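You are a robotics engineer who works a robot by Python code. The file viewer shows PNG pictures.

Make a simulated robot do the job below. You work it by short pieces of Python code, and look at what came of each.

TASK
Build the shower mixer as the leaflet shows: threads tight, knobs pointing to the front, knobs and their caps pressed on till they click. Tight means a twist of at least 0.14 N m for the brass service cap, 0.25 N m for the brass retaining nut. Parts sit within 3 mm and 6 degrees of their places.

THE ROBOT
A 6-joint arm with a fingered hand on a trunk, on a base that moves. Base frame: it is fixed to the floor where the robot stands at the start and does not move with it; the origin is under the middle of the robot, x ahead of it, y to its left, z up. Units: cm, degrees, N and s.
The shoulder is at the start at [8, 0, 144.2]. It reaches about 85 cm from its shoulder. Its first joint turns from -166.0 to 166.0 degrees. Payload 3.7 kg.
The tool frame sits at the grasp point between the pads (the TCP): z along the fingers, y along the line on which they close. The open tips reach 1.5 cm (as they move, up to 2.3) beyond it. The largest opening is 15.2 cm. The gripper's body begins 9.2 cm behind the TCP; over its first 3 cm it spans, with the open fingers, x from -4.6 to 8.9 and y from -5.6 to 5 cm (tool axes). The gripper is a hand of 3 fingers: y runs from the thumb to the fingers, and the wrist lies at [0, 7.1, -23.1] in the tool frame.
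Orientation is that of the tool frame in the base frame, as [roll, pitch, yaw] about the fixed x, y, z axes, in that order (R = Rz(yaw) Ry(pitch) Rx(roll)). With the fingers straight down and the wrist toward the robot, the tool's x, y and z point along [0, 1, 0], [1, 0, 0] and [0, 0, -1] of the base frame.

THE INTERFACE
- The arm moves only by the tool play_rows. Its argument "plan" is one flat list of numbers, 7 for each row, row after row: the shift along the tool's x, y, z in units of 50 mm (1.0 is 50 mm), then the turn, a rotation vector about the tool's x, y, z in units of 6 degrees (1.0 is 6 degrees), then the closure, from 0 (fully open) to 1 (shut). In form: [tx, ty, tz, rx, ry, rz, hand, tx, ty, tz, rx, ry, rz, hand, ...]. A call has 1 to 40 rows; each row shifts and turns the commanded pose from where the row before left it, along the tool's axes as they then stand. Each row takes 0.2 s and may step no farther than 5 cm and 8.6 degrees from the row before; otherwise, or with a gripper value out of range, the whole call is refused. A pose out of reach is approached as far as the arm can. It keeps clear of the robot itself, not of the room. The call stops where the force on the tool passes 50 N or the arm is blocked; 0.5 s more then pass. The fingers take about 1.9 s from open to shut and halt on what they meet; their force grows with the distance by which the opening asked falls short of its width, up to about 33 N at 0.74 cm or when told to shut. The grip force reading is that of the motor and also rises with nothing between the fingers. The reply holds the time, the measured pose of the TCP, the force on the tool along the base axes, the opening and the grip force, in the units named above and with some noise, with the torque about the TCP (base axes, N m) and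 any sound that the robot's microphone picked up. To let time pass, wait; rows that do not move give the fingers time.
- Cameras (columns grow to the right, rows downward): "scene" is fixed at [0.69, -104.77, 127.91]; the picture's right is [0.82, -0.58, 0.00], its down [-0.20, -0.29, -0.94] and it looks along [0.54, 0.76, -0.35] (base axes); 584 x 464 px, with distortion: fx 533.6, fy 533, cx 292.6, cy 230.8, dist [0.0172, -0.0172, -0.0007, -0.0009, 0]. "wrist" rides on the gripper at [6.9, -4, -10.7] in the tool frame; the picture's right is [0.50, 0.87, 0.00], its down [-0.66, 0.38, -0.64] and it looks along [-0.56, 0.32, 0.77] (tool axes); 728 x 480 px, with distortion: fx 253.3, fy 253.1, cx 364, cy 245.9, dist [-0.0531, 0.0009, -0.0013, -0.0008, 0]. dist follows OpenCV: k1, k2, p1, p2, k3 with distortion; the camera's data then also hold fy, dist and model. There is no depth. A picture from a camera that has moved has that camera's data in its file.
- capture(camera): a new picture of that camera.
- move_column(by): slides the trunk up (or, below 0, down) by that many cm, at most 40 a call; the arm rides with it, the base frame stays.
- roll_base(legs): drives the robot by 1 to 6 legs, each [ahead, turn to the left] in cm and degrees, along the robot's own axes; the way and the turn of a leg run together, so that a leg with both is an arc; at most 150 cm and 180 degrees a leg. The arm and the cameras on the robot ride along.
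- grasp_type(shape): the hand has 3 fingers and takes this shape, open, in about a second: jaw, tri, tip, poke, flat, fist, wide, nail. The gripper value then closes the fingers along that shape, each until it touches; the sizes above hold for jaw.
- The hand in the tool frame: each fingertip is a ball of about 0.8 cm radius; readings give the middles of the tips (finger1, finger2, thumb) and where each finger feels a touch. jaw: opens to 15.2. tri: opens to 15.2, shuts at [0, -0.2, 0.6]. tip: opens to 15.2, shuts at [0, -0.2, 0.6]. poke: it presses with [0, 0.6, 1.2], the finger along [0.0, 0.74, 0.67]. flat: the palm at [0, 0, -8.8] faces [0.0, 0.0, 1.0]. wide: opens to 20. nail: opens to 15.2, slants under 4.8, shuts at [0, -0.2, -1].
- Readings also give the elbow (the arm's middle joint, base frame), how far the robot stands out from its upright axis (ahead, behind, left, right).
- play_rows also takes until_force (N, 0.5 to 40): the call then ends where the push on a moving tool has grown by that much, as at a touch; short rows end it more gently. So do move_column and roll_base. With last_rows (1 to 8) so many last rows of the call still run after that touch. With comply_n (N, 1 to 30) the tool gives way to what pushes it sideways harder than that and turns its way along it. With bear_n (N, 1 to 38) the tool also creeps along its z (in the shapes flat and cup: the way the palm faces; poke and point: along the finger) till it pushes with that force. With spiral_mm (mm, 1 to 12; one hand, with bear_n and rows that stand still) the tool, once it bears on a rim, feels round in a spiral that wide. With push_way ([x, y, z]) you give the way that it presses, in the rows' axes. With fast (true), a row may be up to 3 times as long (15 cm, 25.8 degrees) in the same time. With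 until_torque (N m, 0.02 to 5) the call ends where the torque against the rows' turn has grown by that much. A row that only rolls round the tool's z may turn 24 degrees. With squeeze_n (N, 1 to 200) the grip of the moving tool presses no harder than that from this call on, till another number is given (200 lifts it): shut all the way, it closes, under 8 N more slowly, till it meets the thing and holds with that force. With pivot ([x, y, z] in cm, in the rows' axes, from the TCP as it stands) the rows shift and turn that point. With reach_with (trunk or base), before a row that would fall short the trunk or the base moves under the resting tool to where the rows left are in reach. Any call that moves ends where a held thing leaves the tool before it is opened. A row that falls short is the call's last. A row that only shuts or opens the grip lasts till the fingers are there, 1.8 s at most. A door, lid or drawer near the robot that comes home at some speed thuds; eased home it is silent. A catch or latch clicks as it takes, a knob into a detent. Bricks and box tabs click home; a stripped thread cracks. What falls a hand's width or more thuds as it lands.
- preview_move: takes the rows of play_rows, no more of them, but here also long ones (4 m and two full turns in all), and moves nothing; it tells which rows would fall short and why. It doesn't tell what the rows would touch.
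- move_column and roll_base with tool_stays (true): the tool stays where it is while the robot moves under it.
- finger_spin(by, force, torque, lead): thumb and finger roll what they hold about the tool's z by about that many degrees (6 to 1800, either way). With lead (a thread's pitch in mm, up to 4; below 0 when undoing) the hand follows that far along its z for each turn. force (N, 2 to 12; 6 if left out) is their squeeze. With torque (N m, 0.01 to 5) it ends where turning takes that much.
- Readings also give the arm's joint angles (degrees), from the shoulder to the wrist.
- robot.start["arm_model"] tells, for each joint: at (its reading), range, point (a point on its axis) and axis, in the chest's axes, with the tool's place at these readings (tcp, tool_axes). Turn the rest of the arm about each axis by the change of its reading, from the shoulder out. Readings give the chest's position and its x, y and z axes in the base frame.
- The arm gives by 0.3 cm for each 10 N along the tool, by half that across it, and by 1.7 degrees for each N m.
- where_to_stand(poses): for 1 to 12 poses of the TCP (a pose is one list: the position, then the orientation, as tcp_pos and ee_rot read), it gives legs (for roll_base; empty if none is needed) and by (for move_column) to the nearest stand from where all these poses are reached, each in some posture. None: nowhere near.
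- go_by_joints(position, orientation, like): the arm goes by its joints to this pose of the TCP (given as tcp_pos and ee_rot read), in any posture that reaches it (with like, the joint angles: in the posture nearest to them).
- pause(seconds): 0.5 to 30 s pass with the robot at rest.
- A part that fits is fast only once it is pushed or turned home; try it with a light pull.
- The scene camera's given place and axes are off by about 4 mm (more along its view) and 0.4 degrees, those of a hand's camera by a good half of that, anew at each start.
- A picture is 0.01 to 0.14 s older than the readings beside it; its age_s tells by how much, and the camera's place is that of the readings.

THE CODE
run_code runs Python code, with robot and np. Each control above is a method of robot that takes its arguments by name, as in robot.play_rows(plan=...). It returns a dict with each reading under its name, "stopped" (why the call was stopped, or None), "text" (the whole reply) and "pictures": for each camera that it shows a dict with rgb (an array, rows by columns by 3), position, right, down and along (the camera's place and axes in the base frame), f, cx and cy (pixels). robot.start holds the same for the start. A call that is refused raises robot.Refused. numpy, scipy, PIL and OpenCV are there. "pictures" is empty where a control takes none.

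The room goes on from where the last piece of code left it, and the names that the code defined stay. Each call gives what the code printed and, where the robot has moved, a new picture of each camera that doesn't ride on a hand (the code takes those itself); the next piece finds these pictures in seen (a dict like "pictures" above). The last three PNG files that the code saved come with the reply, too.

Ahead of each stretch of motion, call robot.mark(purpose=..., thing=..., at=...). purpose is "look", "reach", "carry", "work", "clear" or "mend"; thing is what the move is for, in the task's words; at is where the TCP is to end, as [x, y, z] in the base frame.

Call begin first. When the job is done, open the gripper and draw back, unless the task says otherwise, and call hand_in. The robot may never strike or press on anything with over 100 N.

Request:
begin()

```text
The code runs in /workdir/runs/start0.
time: 0.0
tcp_pos: [18.72, -46.33, 98.82]
ee_rot: [180.0, 0.1, 90.0]
force: [-0.4, 0.9, -0.3]
torque: [-0.03, 0.01, -0.02]
grip_width: 15.19
grasp_force: 0.1
shape: jaw
fingertips: [[7.29, 4.19, 0.61], [-7.29, 4.17, 0.57], [0.0, -8.45, 0.54]]
joint angles: [69.1, 36.9, 0.0, 66.8, -41.0, -113.8, -82.8]
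elbow: [16.32, -21.74, 118.87]
trunk travel left (down, up): [-80.3, 3.7]
robot x, y, heading: [0.07, 0.41, 0.1]
stands out: [31.2, 26.8, 30.4, 54.8]
chest position: [-0.09, -0.02, 144.31]
chest axes: [[1.0, 0.0, 0.0], [0.0, 1.0, 0.0002], [0.0, -0.0002, 1.0]]
at 0 s; pictures: scene
```

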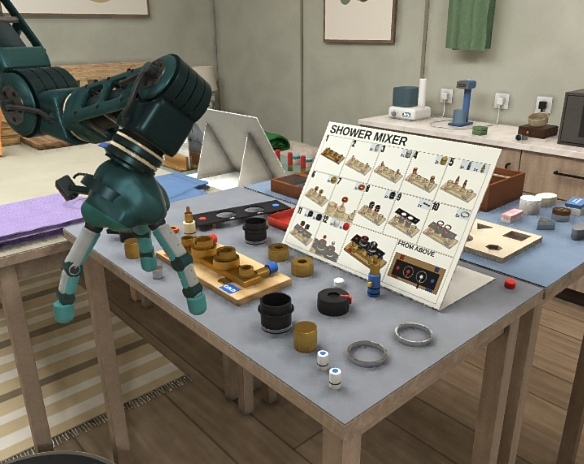

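```python
import numpy as np, cv2, json
from PIL import Image
print(robot.start.keys())
for k,v in robot.start.items():
    if k!='pictures': print(k, v)
s=robot.capture(camera='scene'); w=robot.capture(camera='wrist')
print(s.keys())
for r in (s,w):
    for c,p in r['pictures'].items():
        print(c,{k:v for k,v in p.items() if k!='rgb'})
im=s['pictures']['scene']['rgb']
Image.fromarray(im).resize((1752,1392),Image.LANCZOS).save('scene.png')
Image.fromarray(w['pictures']['wrist']['rgb']).resize((1456,960),Image.LANCZOS).save('wrist.png')
Image.fromarray(im[110:320,275:510]).resize((235*6,210*6),Image.LANCZOS).save('leaf.png')
```

```text
dict_keys(['stopped', 'text', 'time', 'tcp_pos', 'ee_rot', 'force', 'torque', 'grip_width', 'grasp_force', 'shape', 'fingertips', 'joint angles', 'elbow', 'trunk travel left (down, up)', 'robot x, y, heading', 'stands out', 'chest position', 'chest axes', 'pictures', 'arm_model'])
stopped None
text time: 0.0
tcp_pos: [18.72, -46.33, 98.82]
ee_rot: [180.0, 0.1, 90.0]
force: [-0.4, 0.9, -0.3]
torque: [-0.03, 0.01, -0.02]
grip_width: 15.19
grasp_force: 0.1
shape: jaw
fingertips: [[7.29, 4.19, 0.61], [-7.29, 4.17, 0.57], [0.0, -8.45, 0.54]]
joint angles: [69.1, 36.9, 0.0, 66.8, -41.0, -113.8, -82.8]
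elbow: [16.32, -21.74, 118.87]
trunk travel left (down, up): [-80.3, 3.7]
robot x, y, heading: [0.07, 0.41, 0.1]
stands out: [31.2, 26.8, 30.4, 54.8]
chest position: [-0.09, -0.02, 144.31]
chest axes: [[1.0, 0.0, 0.0], [0.0, 1.0, 0.0002], [0.0, -0.0002, 1.0]]
time 0.0
tcp_pos [18.72, -46.33, 98.82]
ee_rot [180.0, 0.1, 90.0]
force [-0.4, 0.9, -0.3]
torque [-0.03, 0.01, -0.02]
grip_width 15.19
grasp_force 0.1
shape jaw
fingertips [[7.29, 4.19, 0.61], [-7.29, 4.17, 0.57], [0.0, -8.45, 0.54]]
joint angles [69.1, 36.9, 0.0, 66.8, -41.0, -113.8, -82.8]
elbow [16.32, -21.74, 118.87]
trunk travel left (down, up) [-80.3, 3.7]
robot x, y, heading [0.07, 0.41, 0.1]
stands out [31.2, 26.8, 30.4, 54.8]
chest position [-0.09, -0.02, 144.31]
chest axes [[1.0, 0.0, 0.0], [0.0, 1.0, 0.0002], [0.0, -0.0002, 1.0]]
arm_model {'at': [69.06, 36.85, 0.0, 66.79, -40.99, -113.83, -82.8], 'range': [[-164.0, 164.0], [-66.0, 124.0], [0.0, 0.0], [2.0, 147.0], [-164.0, 164.0], [-115.0, 55.0], [-172.0, 172.0]], 'point': [[8.0, 0.02, 9.83], [8.0, 0.02, 0.01], [10.2, -5.71, -8.19], [16.32, -21.72, -25.2], [19.52, -30.09, -26.63], [25.7, -46.24, -22.43], [21.2, -46.24, -27.79]], 'axis': [[0.0, -0.0002, -1.0], [-0.934, -0.3574, 0.0001], [0.0, 0.0, 0.0], [-0.934, -0.3574, 0.0001], [0.3473, -0.9076, 0.236], [-0.7602, -0.1251, 0.6375], [-0.6426, 0.0001, -0.7662]], 'slides': [False, False, False, False, False, False, False], 'tcp': [18.64, -46.24, -45.49], 'tool_axes': [[0.0002, 1.0, -0.0001], [1.0, -0.0002, 0.0003], [0.0003, -0.0001, -1.0]]}
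dict_keys(['stopped', 'text', 'taken', 'pictures'])
scene {'position': array([   0.69, -104.77,  127.91]), 'right': array([ 0.8151, -0.5793,  0.    ]), 'down': array([-0.2038, -0.2867, -0.9361]), 'along': array([ 0.5423,  0.763 , -0.3518]), 'f': 533.6, 'cx': 292.6, 'cy': 230.8, 'fy': 533.0, 'dist': array([ 0.0172, -0.0172, -0.0007, -0.0009,  0.    ]), 'model': 'radial', 'age_s': 0.063}
wrist {'position': array([ 14.63, -39.4 , 109.24]), 'right': array([ 8.664e-01,  4.993e-01, -5.000e-04]), 'down': array([ 0.3823, -0.6628,  0.6438]), 'along': array([ 0.321 , -0.558 , -0.7652]), 'f': 253.3, 'cx': 364.0, 'cy': 245.9, 'fy': 253.1, 'dist': array([-0.0531,  0.0009, -0.0013, -0.0008,  0.    ]), 'model': 'radial', 'age_s': 0.039}
at 0 s; pictures: scene.png, wrist.png, leaf.png
```

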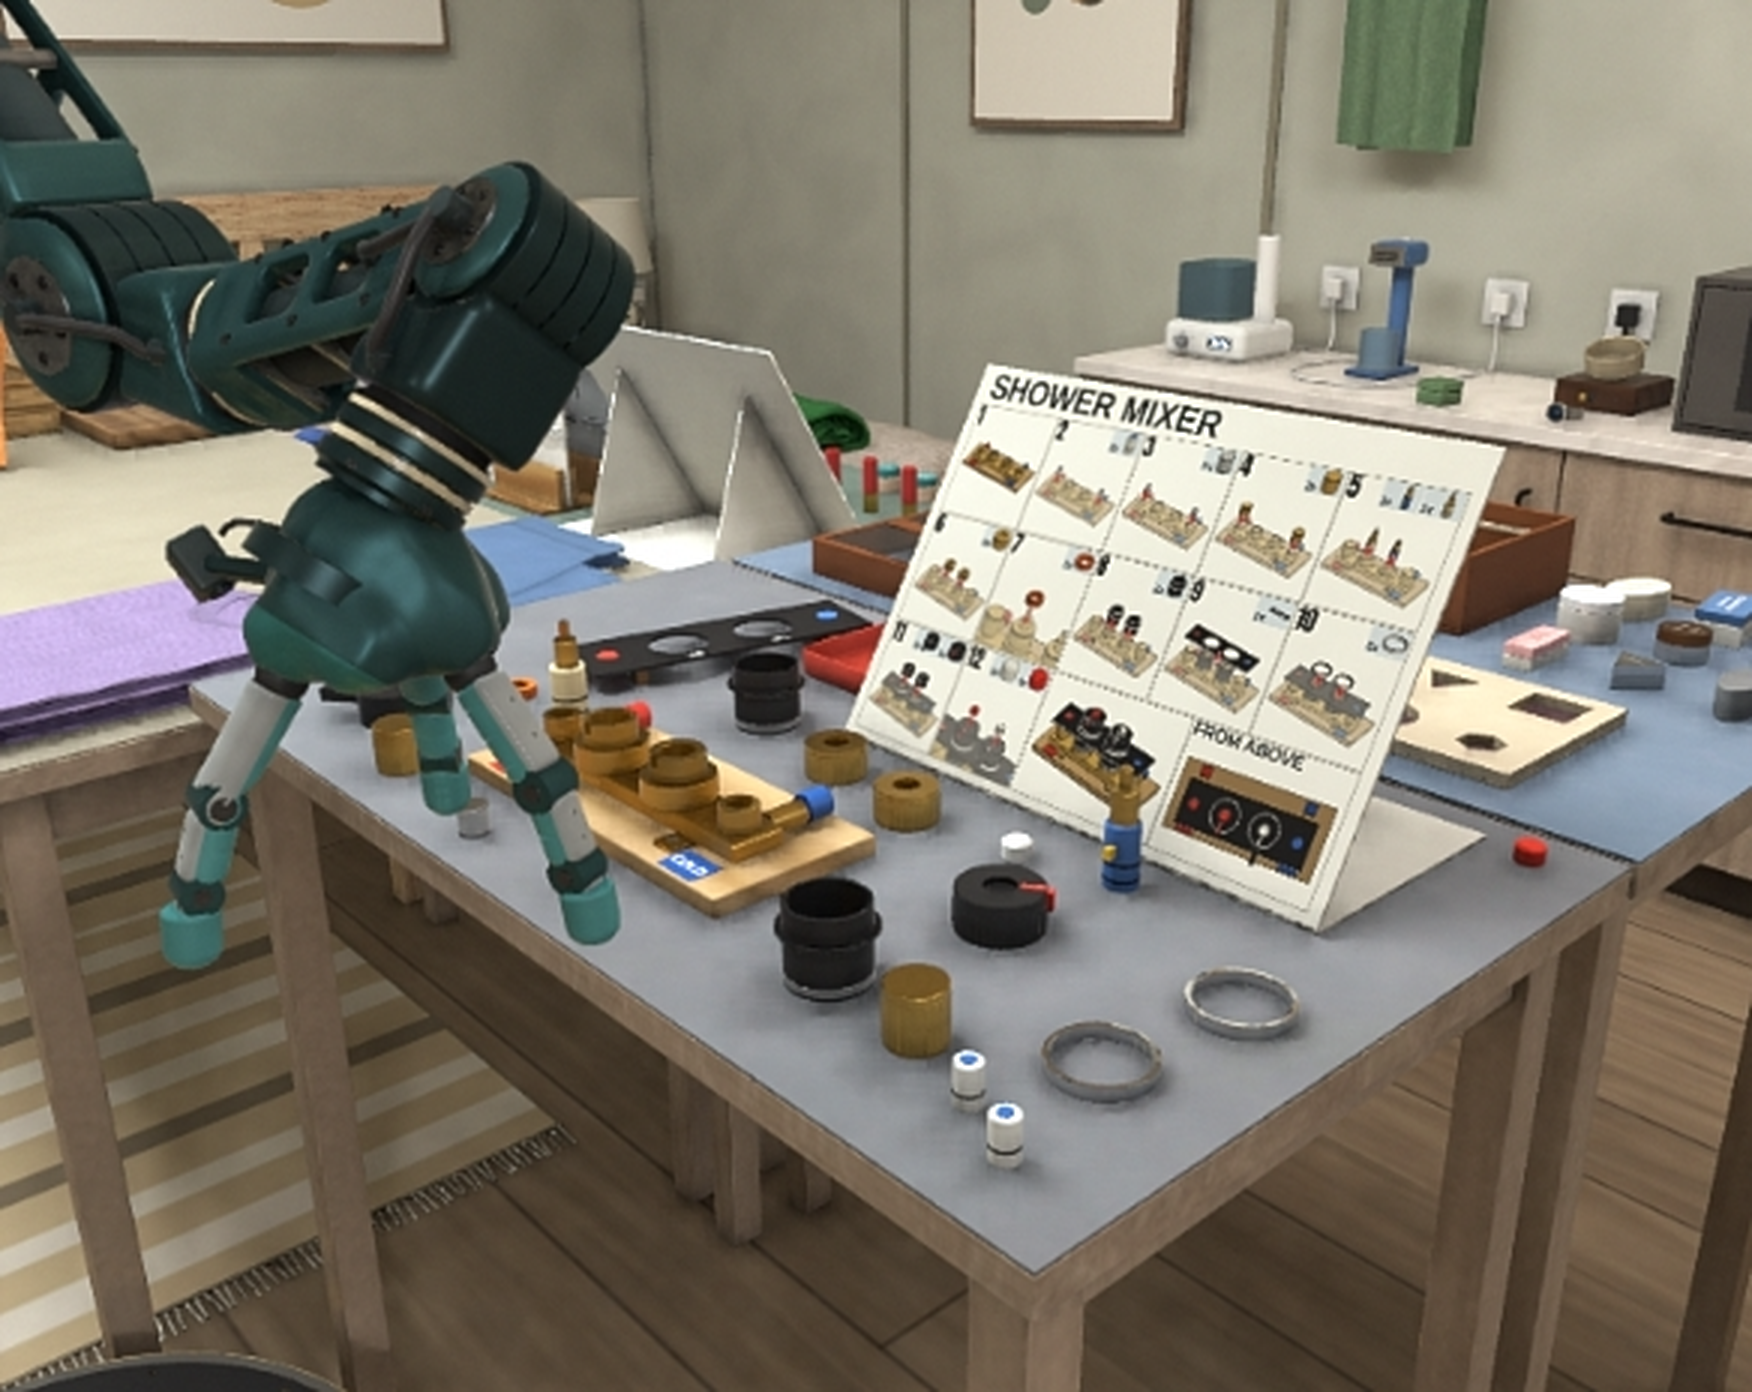

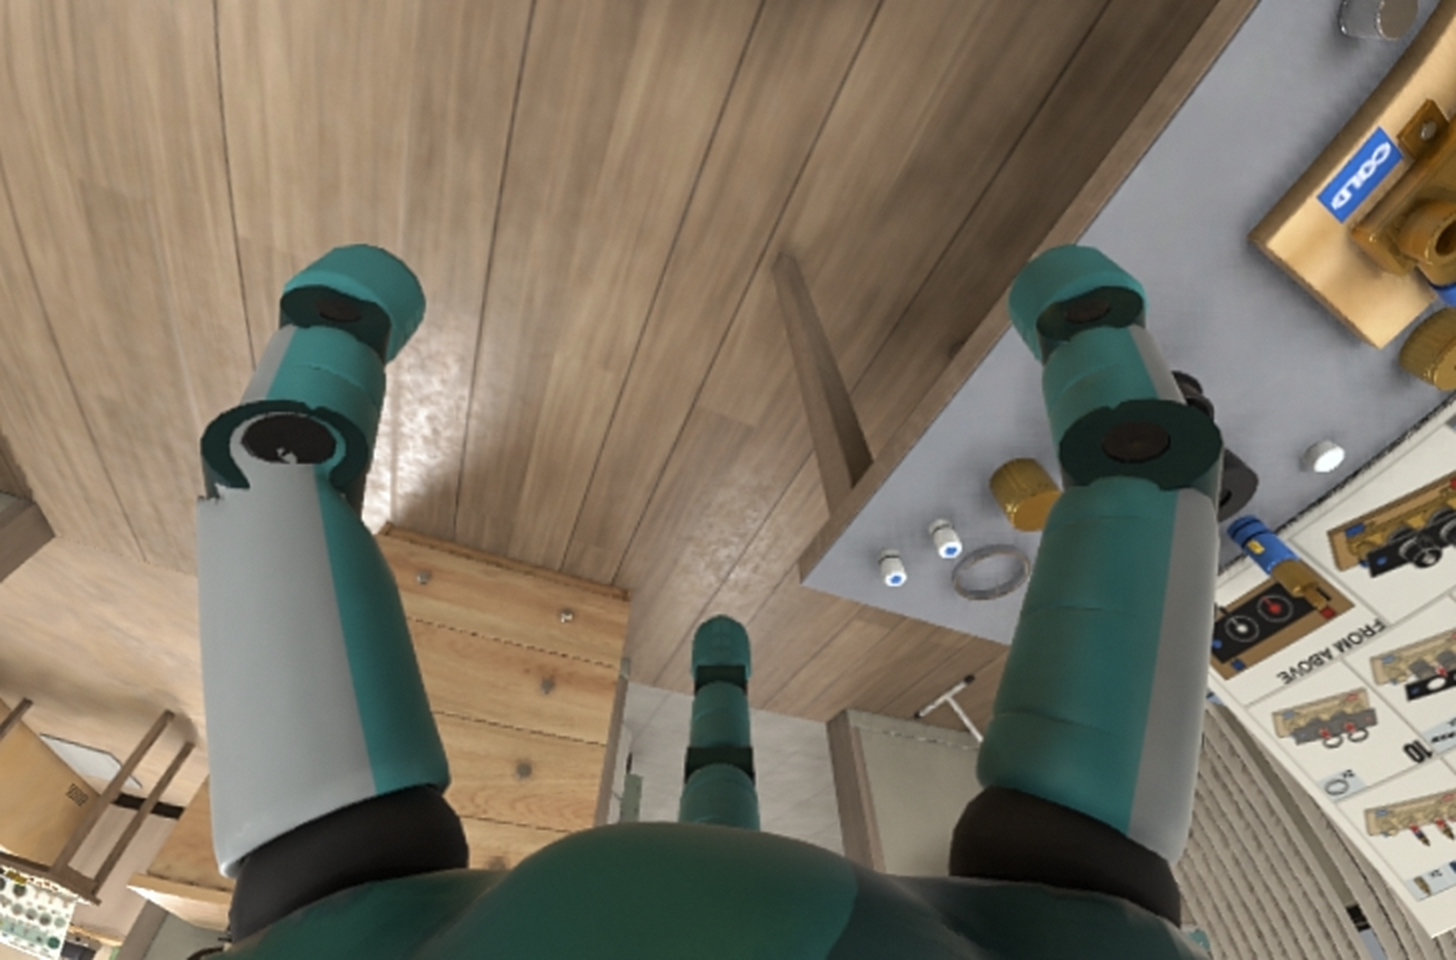

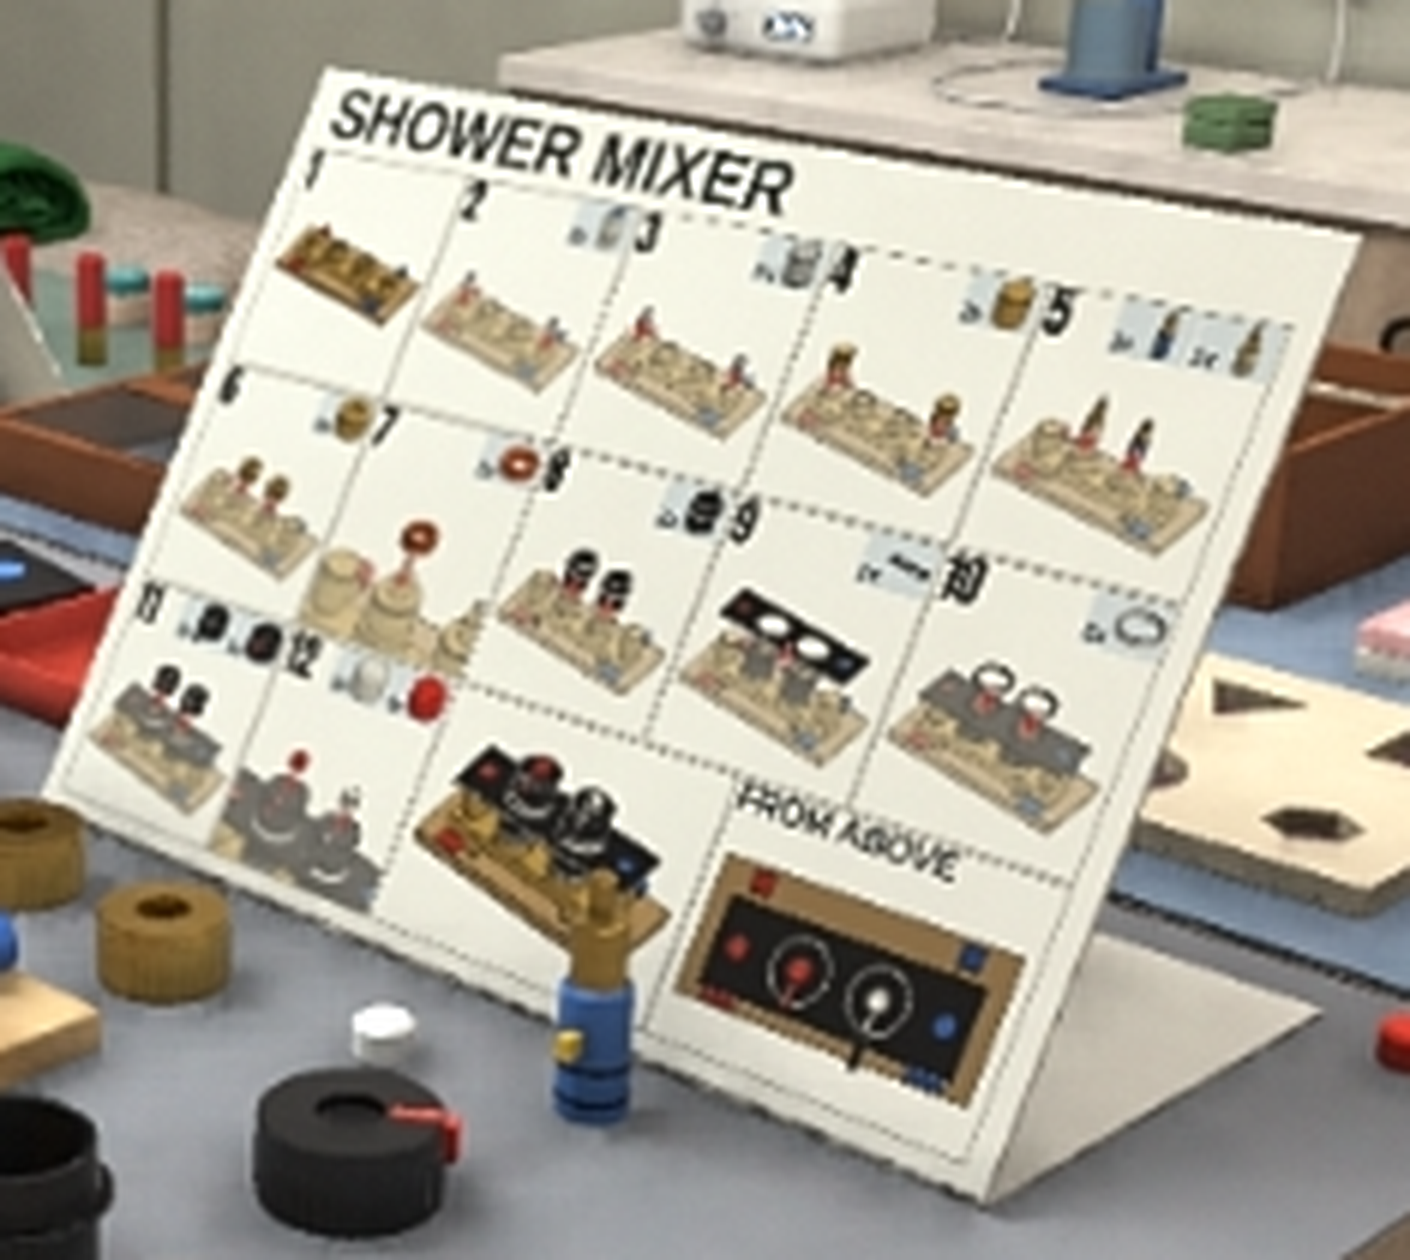

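```python
from scipy.spatial.transform import Rotation as Rot, Slerp
from scipy.optimize import least_squares
import time, pickle
np.set_printoptions(precision=2,suppress=True,linewidth=160)
def K_(p): return np.array([[p['f'],0,p['cx']],[0,p['fy'],p['cy']],[0,0,1.]])
def Rc_(p):
    M=np.array([p['right'],p['down'],p['along']],float)
    U,_,Vt=np.linalg.svd(M); return U@Vt
def proj(p,X):
    X=np.atleast_2d(np.array(X,float)); c=(X-np.array(p['position']))@Rc_(p).T
    x=c[:,0]/c[:,2]; y=c[:,1]/c[:,2]; k1,k2,p1,p2,k3=p['dist']; r2=x*x+y*y
    d=1+k1*r2+k2*r2*r2+k3*r2**3
    xd=x*d+2*p1*x*y+p2*(r2+2*x*x); yd=y*d+p1*(r2+2*y*y)+2*p2*x*y
    return np.stack([p['f']*xd+p['cx'],p['fy']*yd+p['cy']],1)
def ray(p,uv):
    uv=np.array(uv,float).reshape(-1,1,2)
    n=cv2.undistortPointsIter(uv,K_(p),np.array(p['dist'],float),None,None,(3,100,1e-9)).reshape(-1,2)
    d=np.c_[n,np.ones(len(n))]@Rc_(p); d/=np.linalg.norm(d,axis=1)[:,None]
    return d if len(d)>1 else d[0]
def onz(p,uv,z):
    d=np.atleast_2d(ray(p,uv)); o=np.array(p['position']); r=o+d*((z-o[2])/d[:,2])[:,None]
    return r if len(r)>1 else r[0]
def tri(obs):
    A=np.zeros((3,3));b=np.zeros(3)
    for p,uv in obs:
        d=ray(p,uv);M=np.eye(3)-np.outer(d,d);A+=M;b+=M@np.array(p['position'])
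    X=np.linalg.solve(A,b)
    return X,[np.round(proj(p,X)[0]-uv,1) for p,uv in obs]
def cap(cam,n=6):
    ps=[robot.capture(camera=cam)['pictures'][cam] for i in range(n)]
    p=dict(ps[-1]); p['rgb']=np.clip(np.mean([q['rgb'].astype(float) for q in ps],0)+.5,0,255).astype(np.uint8)
    for k in('position','right','down','along'): p[k]=np.mean([q[k] for q in ps],0)
    return p
def crop(p,box,name,s=None,grid=True,pts=None,gamma=1.0):
    im=p['rgb'] if isinstance(p,dict) else p
    x0,y0,x1,y1=[int(v) for v in box]
    x0=max(x0,0);y0=max(y0,0);x1=min(x1,im.shape[1]);y1=min(y1,im.shape[0])
    if s is None: s=max(1,int(min(1400/(x1-x0),1100/(y1-y0))))
    c=cv2.resize(im[y0:y1,x0:x1],None,fx=s,fy=s,interpolation=cv2.INTER_CUBIC)
    if gamma!=1: c=(255*(c/255.)**gamma).astype(np.uint8)
    c=np.ascontiguousarray(c)
    if grid:
        st=10 if s>=5 else (20 if s>=3 else 50)
        for x in range((x0//st+1)*st,x1,st):
            X=int((x-x0+.5)*s); cv2.line(c,(X,0),(X,8),(255,255,0),1); cv2.putText(c,str(x),(X-12,20),0,.4,(255,255,0),1)
        for y in range((y0//st+1)*st,y1,st):
            Y=int((y-y0+.5)*s); cv2.line(c,(0,Y),(8,Y),(255,255,0),1); cv2.putText(c,str(y),(10,Y+4),0,.4,(255,255,0),1)
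    if pts is not None:
        for q in np.atleast_2d(pts):
            if np.all(np.abs(q)<5000): cv2.circle(c,(int((q[0]-x0+.5)*s),int((q[1]-y0+.5)*s)),1,(0,255,0),-1)
    if name: Image.fromarray(c).save(name)
    return c
S0=cap('scene',12); W0=cap('wrist',8)
for n,a,b in [('corner',(1036/3,1274/3),(804/2,582/2)),('cv1',(968/3,1059/3),(950/2,549/2)),('cv2',(1006/3,1112/3),(896/2,578/2)),('whitecap',(1016/3,841/3),(1328/2,457/2)),('boardcorner',(716/3,903/3),(1255/2,238/2))]:
    print(n,tri([(S0,np.array(a)-.33),(W0,np.array(b)-.25)]))
crop(S0,(100,180,330,330),'a.png'); crop(S0,(240,240,460,400),'b.png')
```

```text
corner (array([ 36.82, -64.85,  81.89]), [array([-1.5,  2. ]), array([1.3, 1.3])])
cv1 (array([ 41.66, -54.17,  84.64]), [array([-1.1,  1.8]), array([1.6, 1.5])])
cv2 (array([ 40.41, -58.49,  84.66]), [array([-1.2,  2. ]), array([1.5, 1.5])])
whitecap (array([ 61.05, -34.77,  82.98]), [array([-0.5,  1.5]), array([2.1, 1.3])])
boardcorner (array([ 41.37, -30.48,  82.63]), [array([-1.5,  2.2]), array([4. , 2.5])])
at 0 s; pictures: a.png, b.png
```

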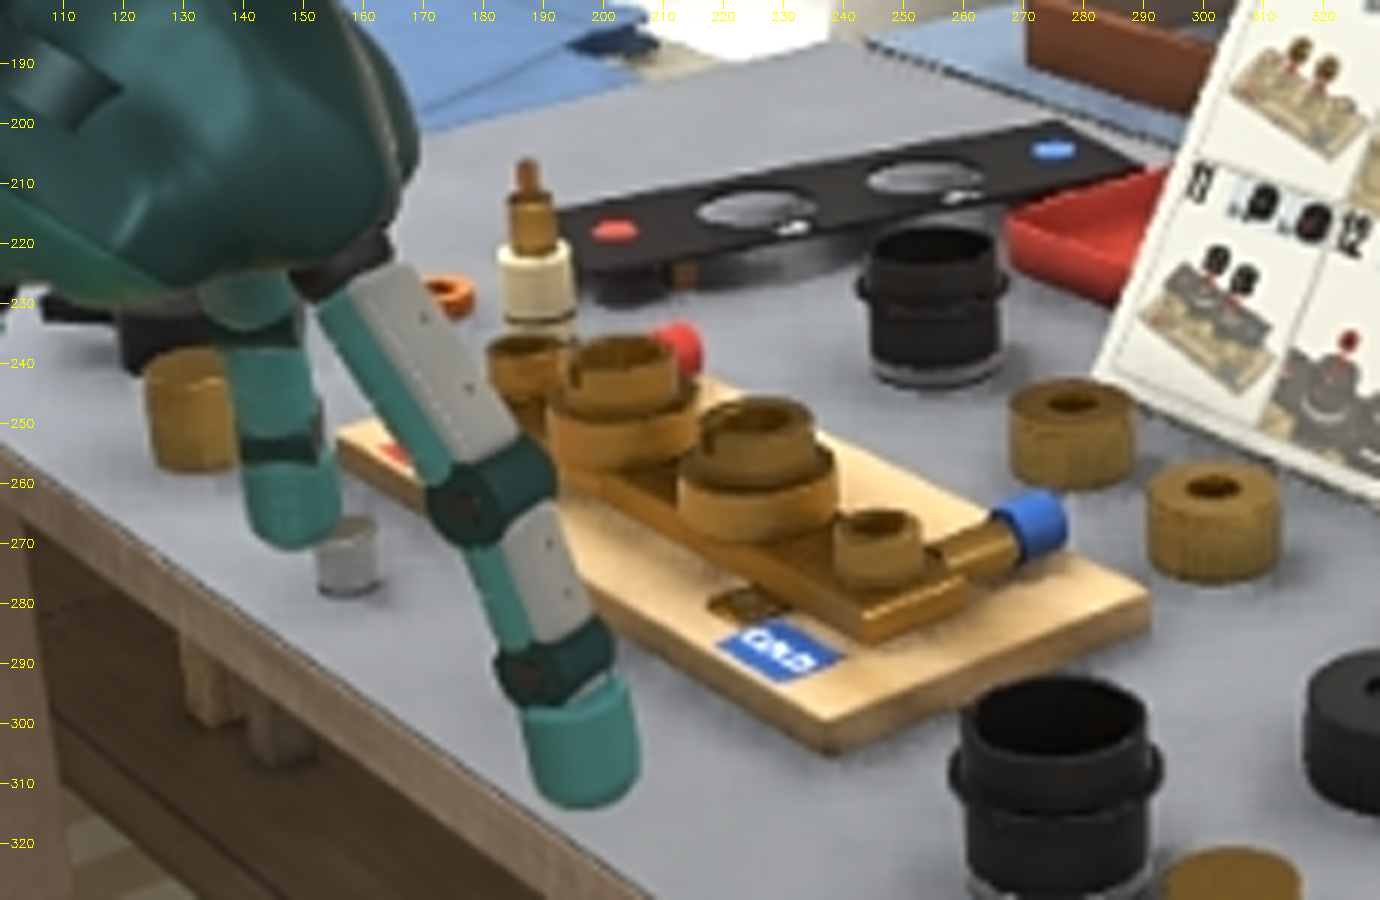

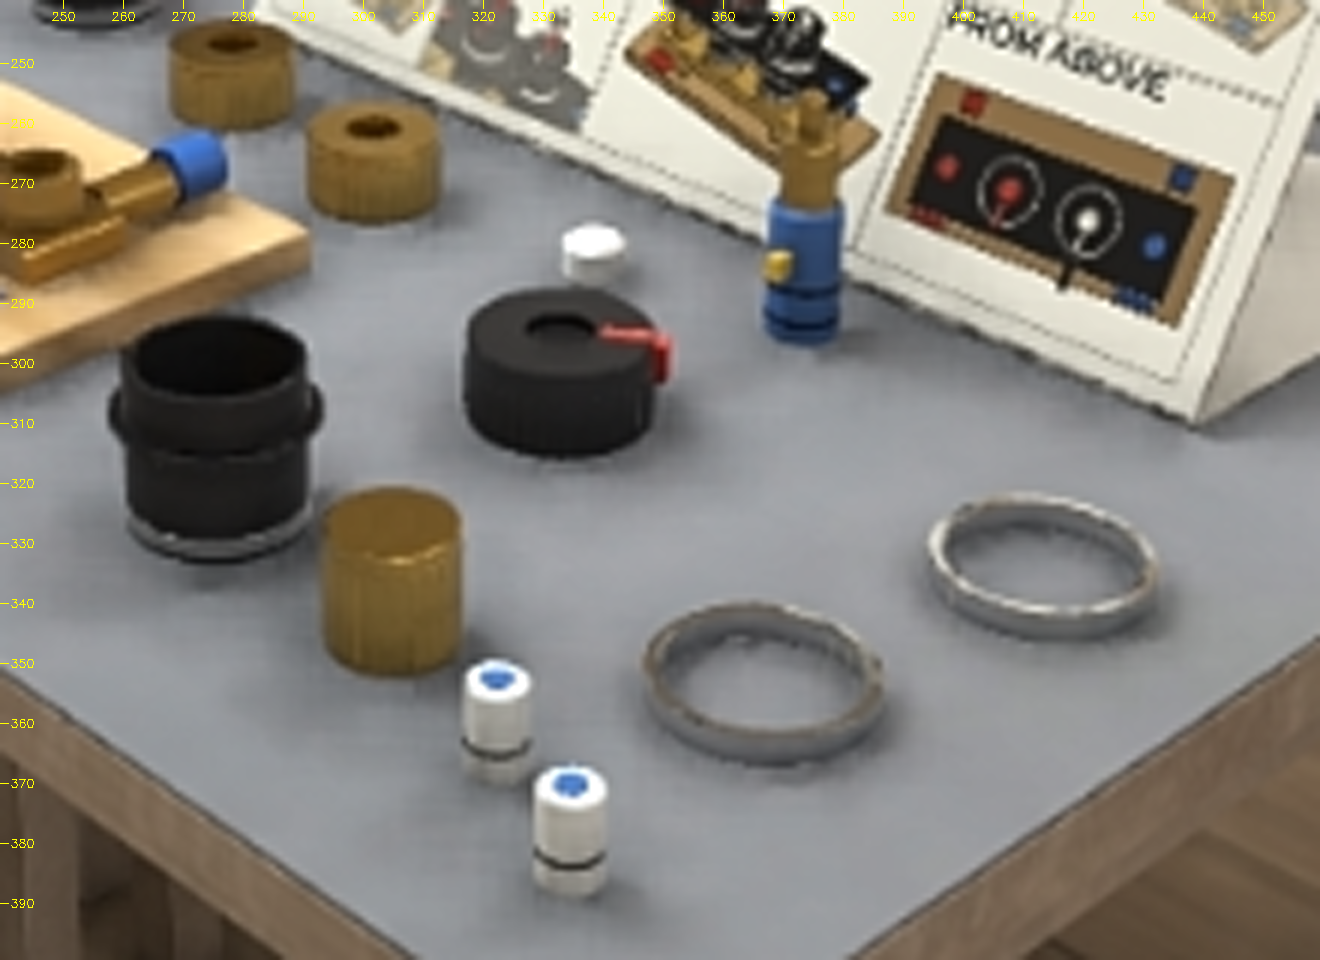

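```python
ZT=81.8
for n,uv,h in [('cv1',(322,352.5),2.7),('cv2',(334.5,370),2.7),('cap1',(304.5,326.5),3.4),('sleeve1',(275,299),4.7),('knobT',(333,294.5),2.3),('ring1',(366.5,351),.6),('ring2',(413,332),.6),('blue',(373,294.5),0),('wcap',(338,279.5),1),('nut1',(301.5,260.5),2.4),('nut2',(278,246.5),2.4),('sleeve2',(255,220),4.7),('white',(189,221.5),4),('orange',(174,227.5),.6),('filter1',(157,267),1.7),('cap2',(132,240),3.4),('redcap',(509.5,281),1),('plateR',(202,218),1.5),('plateB',(275,204.5),1.5),('portC',(245.5,266.5),4.5),('boreC',(226,249),6),('boreH',(202.5,238.5),6),('portH',(187,237.5),4.5),('leafBR',(439.5,310),0),('leafBL',(282,241.5),0),('tabFL',(63,229),0),('tabBL',(243,187),0),('tabBR',(545,287),0),('brd1',(238,299),1.2),('brd2',(291,278),1.2),('brd3',(155.5,251.5),1.2)]:
    print(n,onz(S0,uv,ZT+h))
print(ray(S0,(330,121.5)),ray(S0,(501,149)))
crop(S0,(40,150,300,300),'a.png',gamma=.7)
crop(W0,(500,0,728,480),'b.png')
```

```text
cv1 [ 42.2  -53.67  84.5 ]
cv2 [ 40.97 -57.97  84.5 ]
cap1 [ 43.73 -47.37  85.2 ]
sleeve1 [ 43.66 -39.31  86.5 ]
knobT [ 55.46 -40.06  84.1 ]
ring1 [ 49.95 -54.79  82.4 ]
ring2 [ 59.78 -55.09  82.4 ]
blue [ 64.41 -40.98  81.8 ]
wcap [ 61.86 -33.85  82.8 ]
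nut1 [ 59.61 -24.98  84.2 ]
nut2 [ 59.91 -16.    84.2 ]
sleeve2 [61.53 -4.03 86.5 ]
white [49.36  5.73 85.8 ]
orange [48.39 12.73 82.4 ]
filter1 [35.09 -9.54 83.5 ]
cap2 [34.81  3.41 85.2 ]
redcap [ 88.26 -53.42  82.8 ]
plateR [56.08 12.83 83.3 ]
plateB [77.4  11.46 83.3 ]
portC [ 46.54 -24.96  86.3 ]
boreC [ 46.02 -18.49  87.8 ]
boreH [ 44.81 -10.72  87.8 ]
portH [44.02 -4.75 86.3 ]
leafBR [ 69.86 -52.07  81.8 ]
leafBL [65.64 -9.11 81.8 ]
tabFL [26.28 29.07 81.8 ]
tabBL [81.76 36.19 81.8 ]
tabBR [ 93.41 -57.76  81.8 ]
brd1 [ 41.92 -29.95  83.  ]
brd2 [ 54.6  -28.38  83.  ]
brd3 [38.33 -0.57 83.  ]
[ 0.63  0.76 -0.16] [ 0.82  0.54 -0.19]
at 0 s; pictures: a.png, b.png
```

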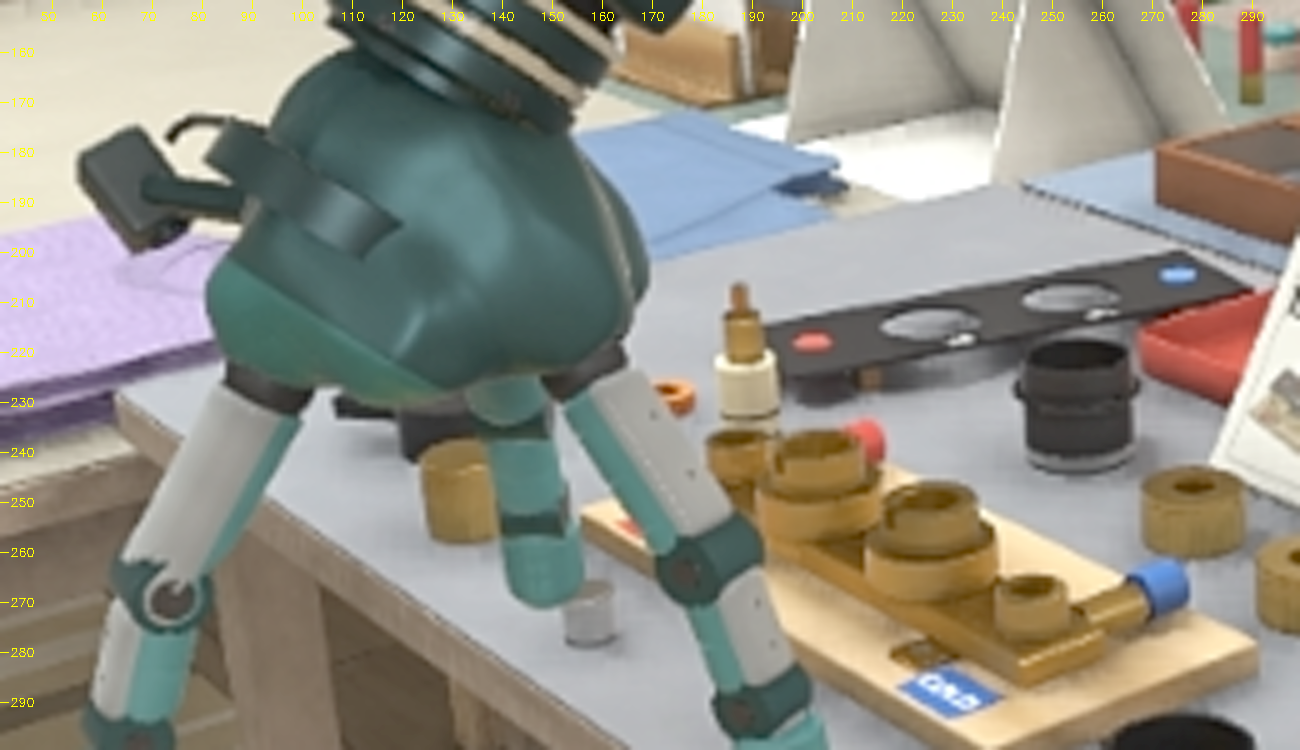

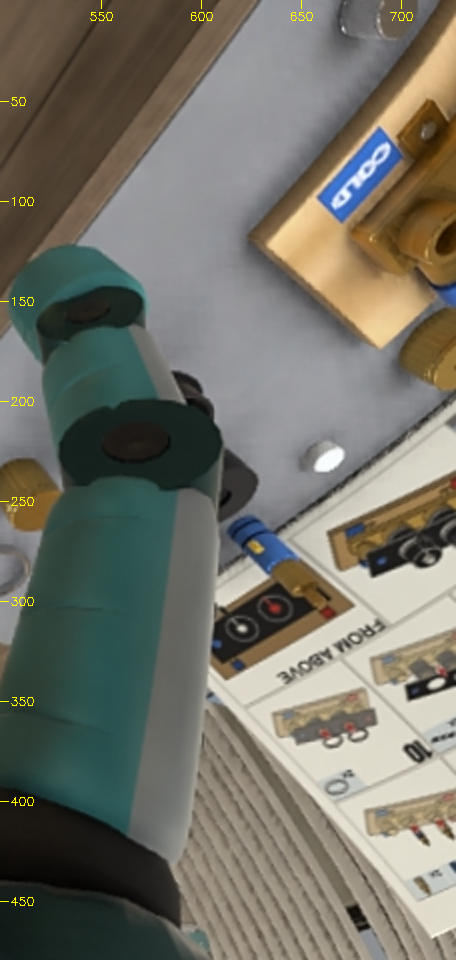

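```python
AM=robot.start['arm_model']
JI=[0,1,3,4,5,6]
q0=np.array(AM['at'])[JI]; QR=np.array(AM['range'])[JI]
JP=np.array(AM['point'])[JI]; JA=np.array(AM['axis'])[JI]; JA/=np.linalg.norm(JA,axis=1)[:,None]
T0p=np.array(AM['tcp']); T0R=np.array(AM['tool_axes']).T
def rod(a,t):
    Kk=np.array([[0,-a[2],a[1]],[a[2],0,-a[0]],[-a[1],a[0],0]]); return np.eye(3)+np.sin(t)*Kk+(1-np.cos(t))*Kk@Kk
def fk(q,full=False):
    R=np.eye(3);t=np.zeros(3);ps=[];ax=[]
    for i in range(6):
        ps.append(R@JP[i]+t);ax.append(R@JA[i])
        Ri=rod(JA[i],np.radians(q[i]-q0[i])); t=t+R@(JP[i]-Ri@JP[i]); R=R@Ri
    if full: return R@T0p+t,R@T0R,np.array(ps),np.array(ax)
    return R@T0p+t,R@T0R
def Rdown(yaw): return Rot.from_euler('xyz',[180,0,yaw],degrees=True).as_matrix()
def ik(p,R,qi,chest,lim=True,it=60):
    q=np.array(qi,float); p=np.array(p,float)-np.array(chest)
    for k in range(it):
        pp,RR,ps,ax=fk(q,True)
        e=np.r_[p-pp,20*Rot.from_matrix(R@RR.T).as_rotvec()]
        if np.linalg.norm(e)<.01: break
        J=np.r_[np.cross(ax,pp-ps).T,20*ax.T]
        dq=np.degrees(J.T@np.linalg.solve(J@J.T+.5*np.eye(6),e)); m=np.abs(dq).max()
        if m>15: dq*=15/m
        q+=dq
        if lim: q=np.clip(q,QR[:,0],QR[:,1])
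    return q,np.linalg.norm(e)
print(fk(q0,True))
def yawscan(p,chest):
    out={}
    qs,e=ik(p,Rdown(90),q0,chest,lim=False,it=200)
    for sg in (1,-1):
        q=qs.copy()
        for y in range(90,90+sg*200,sg*10):
            q,e=ik(p,Rdown(y),q,chest,lim=False)
            out[y]=(q.copy(),e)
    return out
for cz in (144.3,134,124):
  for p in ([45,-15,90],[41,-58,84],[60,-55,83],[88,-53,83],[65,12,84],[35,3,84]):
    o=yawscan(p,[0,0,cz])
    ok=[y for y in sorted(o) if o[y][1]<.1 and np.all(o[y][0]>QR[:,0]+2) and np.all(o[y][0]<QR[:,1]-2)]
    print(cz,p,ok)
o=yawscan([45,-15,90],[0,0,144.3])
for y in sorted(o): print(y,o[y])
```

```text
(array([ 18.64, -46.24, -45.49]), array([[ 0.,  1.,  0.],
       [ 1., -0., -0.],
       [-0.,  0., -1.]]), array([[  8.  ,   0.02,   9.83],
       [  8.  ,   0.02,   0.01],
       [ 16.32, -21.72, -25.2 ],
       [ 19.52, -30.09, -26.63],
       [ 25.7 , -46.24, -22.43],
       [ 21.2 , -46.24, -27.79]]), array([[ 0.  , -0.  , -1.  ],
       [-0.93, -0.36,  0.  ],
       [-0.93, -0.36,  0.  ],
       [ 0.35, -0.91,  0.24],
       [-0.76, -0.13,  0.64],
       [-0.64,  0.  , -0.77]]))
144.3 [45, -15, 90] [-100, -90, -80, -70, -60, -50, -40, -30, -20, -10, 140, 150, 160, 170, 180, 190, 200, 210, 220, 230, 240]
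144.3 [41, -58, 84] []
144.3 [60, -55, 83] []
144.3 [88, -53, 83] []
144.3 [65, 12, 84] []
144.3 [35, 3, 84] [-70, -60, -50, -40, -30, -20, -10, 0, 10, 20, 30, 170, 180, 190, 200, 210, 220, 230, 240, 250, 260, 270]
134 [45, -15, 90] [-100, -90, -80, -70, -60, -50, -40, 170, 180, 190, 200, 210, 220, 230]
134 [41, -58, 84] []
134 [60, -55, 83] []
134 [88, -53, 83] []
134 [65, 12, 84] [-70, -60, -50, -40, -30, 230, 240, 250, 260, 270]
134 [35, 3, 84] [-70, -60, -50, -40, -30, -20, -10, 200, 210, 220, 230, 240, 250, 260]
124 [45, -15, 90] [-90, -80, -70, 210, 220, 230]
124 [41, -58, 84] []
124 [60, -55, 83] []
124 [88, -53, 83] []
124 [65, 12, 84] [10]
124 [35, 3, 84] [-70, -60, -50, -40, 230, 240, 250, 260]
-100 (array([ 24.64,   5.51,  97.31,  10.41, -64.12, 164.11]), np.float64(0.003374223434490435))
-90 (array([ 26.62,   6.24,  96.39,  18.27, -66.84, 151.6 ]), np.float64(0.002994925605507954))
-80 (array([ 28.38,   7.35,  94.96,  25.02, -70.79, 140.03]), np.float64(0.0024022178654690357))
-70 (array([ 29.85,   8.8 ,  93.06,  30.5 , -75.62, 129.45]), np.float64(0.001875131866088112))
-60 (array([ 30.98,  10.52,  90.74,  34.7 , -81.  , 119.74]), np.float64(0.0015009102505740878))
-50 (array([ 31.75,  12.46,  88.04,  37.72, -86.66, 110.71]), np.float64(0.001266630982470174))
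-40 (array([ 32.17,  14.55,  85.05,  39.62, -92.37, 102.14]), np.float64(0.001143524714438953))
-30 (array([ 32.26,  16.74,  81.82,  40.46, -97.99,  93.81]), np.float64(0.001108449003738711))
-20 (array([  32.04,   18.96,   78.43,   40.28, -103.39,   85.54]), np.float64(0.0011392564450951037))
-10 (array([  31.55,   21.17,   74.98,   39.09, -108.47,   77.15]), np.float64(0.0012087599464269767))
0 (array([  30.82,   23.3 ,   71.53,   36.91, -113.13,   68.51]), np.float64(0.0012844633077199483))
10 (array([  29.88,   25.31,   68.21,   33.73, -117.29,   59.52]), np.float64(0.001334823883201157))
20 (array([  28.78,   27.14,   65.11,   29.6 , -120.88,   50.11]), np.float64(0.0013413737641223486))
30 (array([  27.53,   28.74,   62.35,   24.57, -123.84,   40.26]), np.float64(0.0013095220093847324))
40 (array([  26.18,   30.04,   60.06,   18.77, -126.12,   30.  ]), np.float64(0.0012636999400567064))
50 (array([  24.75,   30.99,   58.37,   12.36, -127.71,   19.42]), np.float64(0.001225845802674702))
60 (array([  23.27,   31.55,   57.37,    5.55, -128.6 ,    8.63]), np.float64(0.001202655229340792))
70 (array([  21.77,   31.68,   57.14,   -1.44, -128.8 ,   -2.27]), np.float64(0.0011950970412040757))
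80 (array([  20.27,   31.37,   57.69,   -8.38, -128.31,  -13.13]), np.float64(0.0012081192088950507))
90 (array([  18.81,   30.64,   58.99,  -15.05, -127.13,  -23.85]), np.float64(0.0001573168185696934))
100 (array([  17.41,   29.54,   60.94,  -21.23, -125.25,  -34.31]), np.float64(0.0012817842930122527))
110 (array([  16.1 ,   28.11,   63.44,  -26.72, -122.68,  -44.4 ]), np.float64(0.0013254764224511298))
120 (array([  14.91,   26.41,   66.35,  -31.39, -119.45,  -54.07]), np.float64(0.0013434246837778388))
130 (array([  13.87,   24.5 ,   69.56,  -35.13, -115.62,  -63.31]), np.float64(0.0013177683814129806))
140 (array([  13.01,   22.43,   72.94,  -37.9 , -111.24,  -72.14]), np.float64(0.0012536309793357353))
150 (array([  12.37,   20.26,   76.41,  -39.67, -106.4 ,  -80.65]), np.float64(0.0011765215612507523))
160 (array([  11.99,   18.04,   79.84,  -40.44, -101.18,  -88.97]), np.float64(0.0011195043726307376))
170 (array([ 11.89,  15.83,  83.17, -40.2 , -95.67, -97.25]), np.float64(0.001113216159543632))
180 (array([  12.12,   13.67,   86.31,  -38.92,  -90.  , -105.65]), np.float64(0.0011823405539225058))
190 (array([  12.68,   11.64,   89.19,  -36.57,  -84.28, -114.39]), np.float64(0.0013484994847804954))
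200 (array([  13.6 ,    9.78,   91.74,  -33.07,  -78.72, -123.68]), np.float64(0.0016373140063749613))
210 (array([  14.87,    8.16,   93.9 ,  -28.34,  -73.53, -133.73]), np.float64(0.0020765254374236963))
220 (array([  16.47,    6.85,   95.61,  -22.34,  -69.02, -144.71]), np.float64(0.0026517297477635805))
230 (array([  18.33,    5.89,   96.83,  -15.1 ,  -65.54, -156.69]), np.float64(0.003199598819771948))
240 (array([  20.38,    5.33,   97.53,   -6.88,  -63.43, -169.51]), np.float64(0.003392310325226865))
250 (array([  22.52,    5.2 ,   97.7 ,    1.84,  -62.93, -182.76]), np.float64(0.0031641993862204605))
260 (array([  24.64,    5.51,   97.31,   10.42,  -64.12, -195.89]), np.float64(0.003087647266063805))
270 (array([  26.62,    6.24,   96.39,   18.27,  -66.84, -208.39]), np.float64(0.003219792797551923))
280 (array([  28.38,    7.35,   94.96,   25.02,  -70.79, -219.97]), np.float64(0.0030305706690252378))
at 0 s; pictures: none, as the robot has not moved
```

```python
def feas(r,z,cz):
    p=[8+r,0,z]; res={}
    qs=np.array([0,10,80,0,-65,-180.])
    qs,e=ik(p,Rdown(270),qs,[0,0,cz],lim=False,it=200)
    if e>.1: return None
    q=qs.copy(); last=None
    for y in range(270,89,-5):
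        q,e=ik(p,Rdown(y),q,[0,0,cz],lim=False)
        if e<.1 and np.all(q[:5]>QR[:5,0]+1) and np.all(q[:5]<QR[:5,1]-1): last=y
        else: break
    return None if last is None else (270-last,int(qs[1]),int(qs[2]),int(qs[4]))
for cz in (148,144,138,130,120):
    for z in (83,90,100):
        print(cz,z,[(r,feas(r,z,cz)) for r in (15,25,35,45,50,55,60,65)])
print(robot.where_to_stand(poses=[[41,-58,84,180,0,190],[45,-15,90,180,0,190],[60,-55,83,180,0,200],[60,5,84,180,0,220]]))
```

```text
148 83 [(15, (130, -33, 105, -31)), (25, (140, -17, 96, -39)), (35, (180, -1, 81, -40)), (45, (75, 17, 56, -34)), (50, (30, 32, 30, -23)), (55, None), (60, None), (65, None)]
148 90 [(15, (100, -37, 122, -45)), (25, (105, -20, 114, -53)), (35, (115, -3, 99, -56)), (45, (125, 14, 77, -51)), (50, (80, 23, 62, -46)), (55, (40, 37, 38, -35)), (60, None), (65, None)]
148 100 [(15, (70, -37, 144, -66)), (25, (75, -17, 134, -76)), (35, (85, 0, 118, -78)), (45, (100, 15, 97, -73)), (50, (135, 23, 84, -68)), (55, (90, 33, 68, -61)), (60, (45, 45, 44, -50)), (65, None)]
144 83 [(15, (110, -35, 115, -39)), (25, (115, -19, 107, -47)), (35, (135, -2, 92, -49)), (45, (105, 14, 69, -44)), (50, (65, 25, 52, -38)), (55, None), (60, None), (65, None)]
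144 90 [(15, (85, -38, 131, -53)), (25, (90, -19, 122, -62)), (35, (100, -2, 107, -64)), (45, (180, 13, 86, -60)), (50, (105, 22, 72, -55)), (55, (60, 33, 53, -47)), (60, None), (65, None)]
144 100 [(15, None), (25, (65, -14, 141, -87)), (35, (75, 2, 124, -87)), (45, (90, 17, 103, -81)), (50, (105, 25, 90, -76)), (55, (100, 34, 75, -69)), (60, (60, 44, 54, -59)), (65, None)]
138 83 [(15, (90, -38, 129, -51)), (25, (95, -20, 120, -60)), (35, (105, -3, 105, -62)), (45, (160, 13, 84, -58)), (50, (100, 23, 70, -53)), (55, (55, 34, 50, -45)), (60, None), (65, None)]
138 90 [(15, (70, -37, 144, -66)), (25, (75, -17, 134, -76)), (35, (85, 0, 118, -78)), (45, (100, 15, 97, -73)), (50, (135, 23, 84, -68)), (55, (90, 33, 68, -61)), (60, (45, 45, 44, -50)), (65, None)]
138 100 [(15, None), (25, None), (35, (55, 9, 132, -101)), (45, (75, 22, 110, -92)), (50, (85, 29, 97, -87)), (55, (120, 37, 82, -79)), (60, (75, 46, 64, -70)), (65, (30, 61, 33, -54))]
130 83 [(15, None), (25, (75, -16, 136, -79)), (35, (80, 0, 120, -80)), (45, (100, 15, 99, -75)), (50, (145, 24, 86, -70)), (55, (90, 33, 70, -63)), (60, (50, 45, 47, -52)), (65, None)]
130 90 [(15, None), (25, None), (35, (60, 6, 129, -96)), (45, (80, 20, 108, -88)), (50, (90, 28, 95, -83)), (55, (115, 36, 80, -76)), (60, (70, 45, 61, -67)), (65, (20, 62, 25, -48))]
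130 100 [(15, None), (25, None), (35, None), (45, (45, 31, 115, -107)), (50, (65, 37, 102, -100)), (55, (85, 44, 88, -92)), (60, (90, 52, 70, -82)), (65, (45, 63, 45, -69))]
120 83 [(15, None), (25, None), (35, (50, 10, 133, -103)), (45, (70, 23, 111, -94)), (50, (85, 30, 98, -88)), (55, (120, 38, 83, -81)), (60, (80, 47, 65, -72)), (65, (30, 60, 35, -56))]
120 90 [(15, None), (25, None), (35, None), (45, (45, 31, 115, -107)), (50, (65, 37, 102, -100)), (55, (85, 44, 88, -92)), (60, (90, 52, 70, -82)), (65, (45, 63, 45, -69))]
120 100 [(15, None), (25, None), (35, None), (45, None), (50, None), (55, (60, 55, 89, -105)), (60, (90, 62, 72, -94)), (65, (50, 72, 48, -80))]
{'stopped': None, 'text': 'legs: [[0.0, -26.6], [33.54, 0.0], [0.0, 41.6]]\nby: 0.0', 'legs': [[0.0, -26.6], [33.54, 0.0], [0.0, 41.6]], 'by': 0.0, 'pictures': {}}
at 0 s; pictures: scene
```

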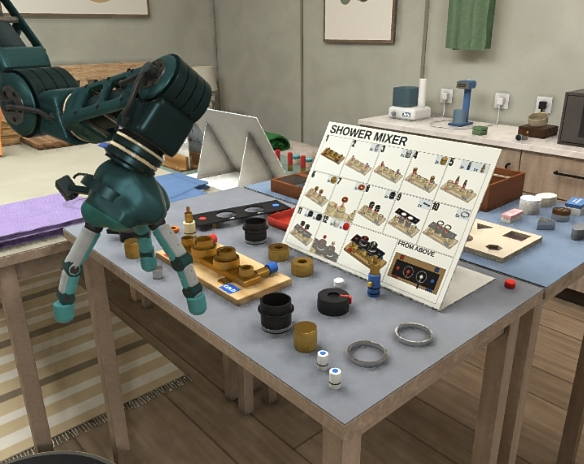

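```python
def poseof(r): return np.array(r['tcp_pos'],float),Rot.from_euler('xyz',r['ee_rot'],degrees=True).as_matrix()
def rows_from(poses,p,R,hands):
    out=[]
    for (pp,RR),h in zip(poses,hands):
        d=R.T@(pp-p)/5; w=np.degrees(Rot.from_matrix(R.T@RR).as_rotvec())/6
        out+= [*d,*w,float(np.clip(h,0,1))]; p,R=pp,RR
    return [float(v) for v in out]
p0,R0=poseof(robot.start)
for r in (15,20,25,30):
  for az in (0,-30):
    for z in (88,97):
        a=np.radians(az); p=np.array([8+r*np.cos(a),r*np.sin(a),z])
        poses=[(np.array([25,-40,95.]),Rdown(170)),(p,Rdown(215+az))]
        t=robot.preview_move(plan=rows_from(poses,p0,R0,[0,0]))
        print(r,az,z,t['text'].replace('\n',' | '))
```

```text
15 0 88 would fall short: row 2 (row 2: the arm would meet the robot's body; short by 16.1 cm and 18.0 degrees; no clear posture reaches the last pose from here; it does with the base 10.0 cm ahead and 0.0 to the left; it does with the tool turned by [-12.0, -9.0, 0.0] degrees about the base axes; with reach_with the robot looks for a place from which the rows are in reach) | fingertips at the last pose, as now bent (base frame): [[14.5, -0.6, 87.4], [26.5, 7.7, 87.4], [27.7, -6.8, 87.4]]
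15 0 97 would fall short: row 2 (row 2: the arm would meet the robot's body; short by 14.5 cm and 16.0 degrees; no clear posture reaches the last pose from here; it does with the base -10.0 cm ahead and 0.0 to the left; it does with the tool turned by [3.0, 15.0, 0.0] degrees about the base axes; with reach_with the robot looks for a place from which the rows are in reach) | fingertips at the last pose, as now bent (base frame): [[14.5, -0.7, 96.4], [26.5, 7.7, 96.4], [27.7, -6.8, 96.4]]
15 -30 88 would fall short: row 2 (row 2: the arm would meet the robot's body; short by 8.8 cm and 4.0 degrees; no clear posture reaches the last pose from here; it does with the base -10.0 cm ahead and 0.0 to the left; it does with the tool turned by [-1.0, 15.0, 0.0] degrees about the base axes; with reach_with the robot looks for a place from which the rows are in reach) | fingertips at the last pose, as now bent (base frame): [[13.3, -3.9, 87.4], [27.8, -2.6, 87.4], [21.7, -15.8, 87.4]]
15 -30 97 would fall short: row 2 (row 2: the arm would meet the robot's body; short by 7.0 cm and 3.0 degrees; no clear posture reaches the last pose from here; it does with the base -10.0 cm ahead and 0.0 to the left; it does with the tool turned by [10.0, 11.0, 0.0] degrees about the base axes; with reach_with the robot looks for a place from which the rows are in reach) | fingertips at the last pose, as now bent (base frame): [[13.3, -3.9, 96.4], [27.8, -2.6, 96.4], [21.7, -15.8, 96.4]]
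20 0 88 would fall short: row 2 (row 2: the arm would meet the robot's body; short by 11.6 cm and 13.0 degrees; the last pose is in reach with the trunk moved by -10.0 cm; with reach_with the robot looks for a place from which the rows are in reach) | fingertips at the last pose, as now bent (base frame): [[19.5, -0.7, 87.4], [31.5, 7.7, 87.4], [32.7, -6.8, 87.4]]
20 0 97 every row is in reach | fingertips at the last pose, as now bent (base frame): [[19.5, -0.7, 96.4], [31.5, 7.7, 96.4], [32.7, -6.8, 96.4]]
20 -30 88 would fall short: row 2 (row 2: the arm would meet the robot's body; short by 1.0 cm and 0.0 degrees; the last pose is in reach with the trunk moved by -5.0 cm; with reach_with the robot looks for a place from which the rows are in reach) | fingertips at the last pose, as now bent (base frame): [[17.6, -6.4, 87.4], [32.2, -5.1, 87.4], [26.0, -18.3, 87.4]]
20 -30 97 every row is in reach | fingertips at the last pose, as now bent (base frame): [[17.6, -6.4, 96.4], [32.2, -5.1, 96.4], [26.0, -18.3, 96.4]]
25 0 88 every row is in reach | fingertips at the last pose, as now bent (base frame): [[24.5, -0.7, 87.4], [36.5, 7.7, 87.4], [37.7, -6.8, 87.4]]
25 0 97 every row is in reach | fingertips at the last pose, as now bent (base frame): [[24.5, -0.7, 96.4], [36.5, 7.7, 96.4], [37.7, -6.8, 96.4]]
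25 -30 88 every row is in reach | fingertips at the last pose, as now bent (base frame): [[21.9, -8.9, 87.4], [36.5, -7.6, 87.4], [30.3, -20.8, 87.4]]
25 -30 97 every row is in reach | fingertips at the last pose, as now bent (base frame): [[21.9, -8.9, 96.4], [36.5, -7.6, 96.4], [30.3, -20.8, 96.4]]
30 0 88 every row is in reach | fingertips at the last pose, as now bent (base frame): [[29.5, -0.7, 87.4], [41.5, 7.7, 87.4], [42.8, -6.8, 87.4]]
30 0 97 every row is in reach | fingertips at the last pose, as now bent (base frame): [[29.5, -0.7, 96.4], [41.5, 7.7, 96.4], [42.7, -6.8, 96.4]]
30 -30 88 every row is in reach | fingertips at the last pose, as now bent (base frame): [[26.3, -11.4, 87.4], [40.8, -10.1, 87.4], [34.6, -23.3, 87.4]]
30 -30 97 every row is in reach | fingertips at the last pose, as now bent (base frame): [[26.3, -11.4, 96.4], [40.8, -10.1, 96.4], [34.6, -23.3, 96.4]]
at 0 s; pictures: scene
```

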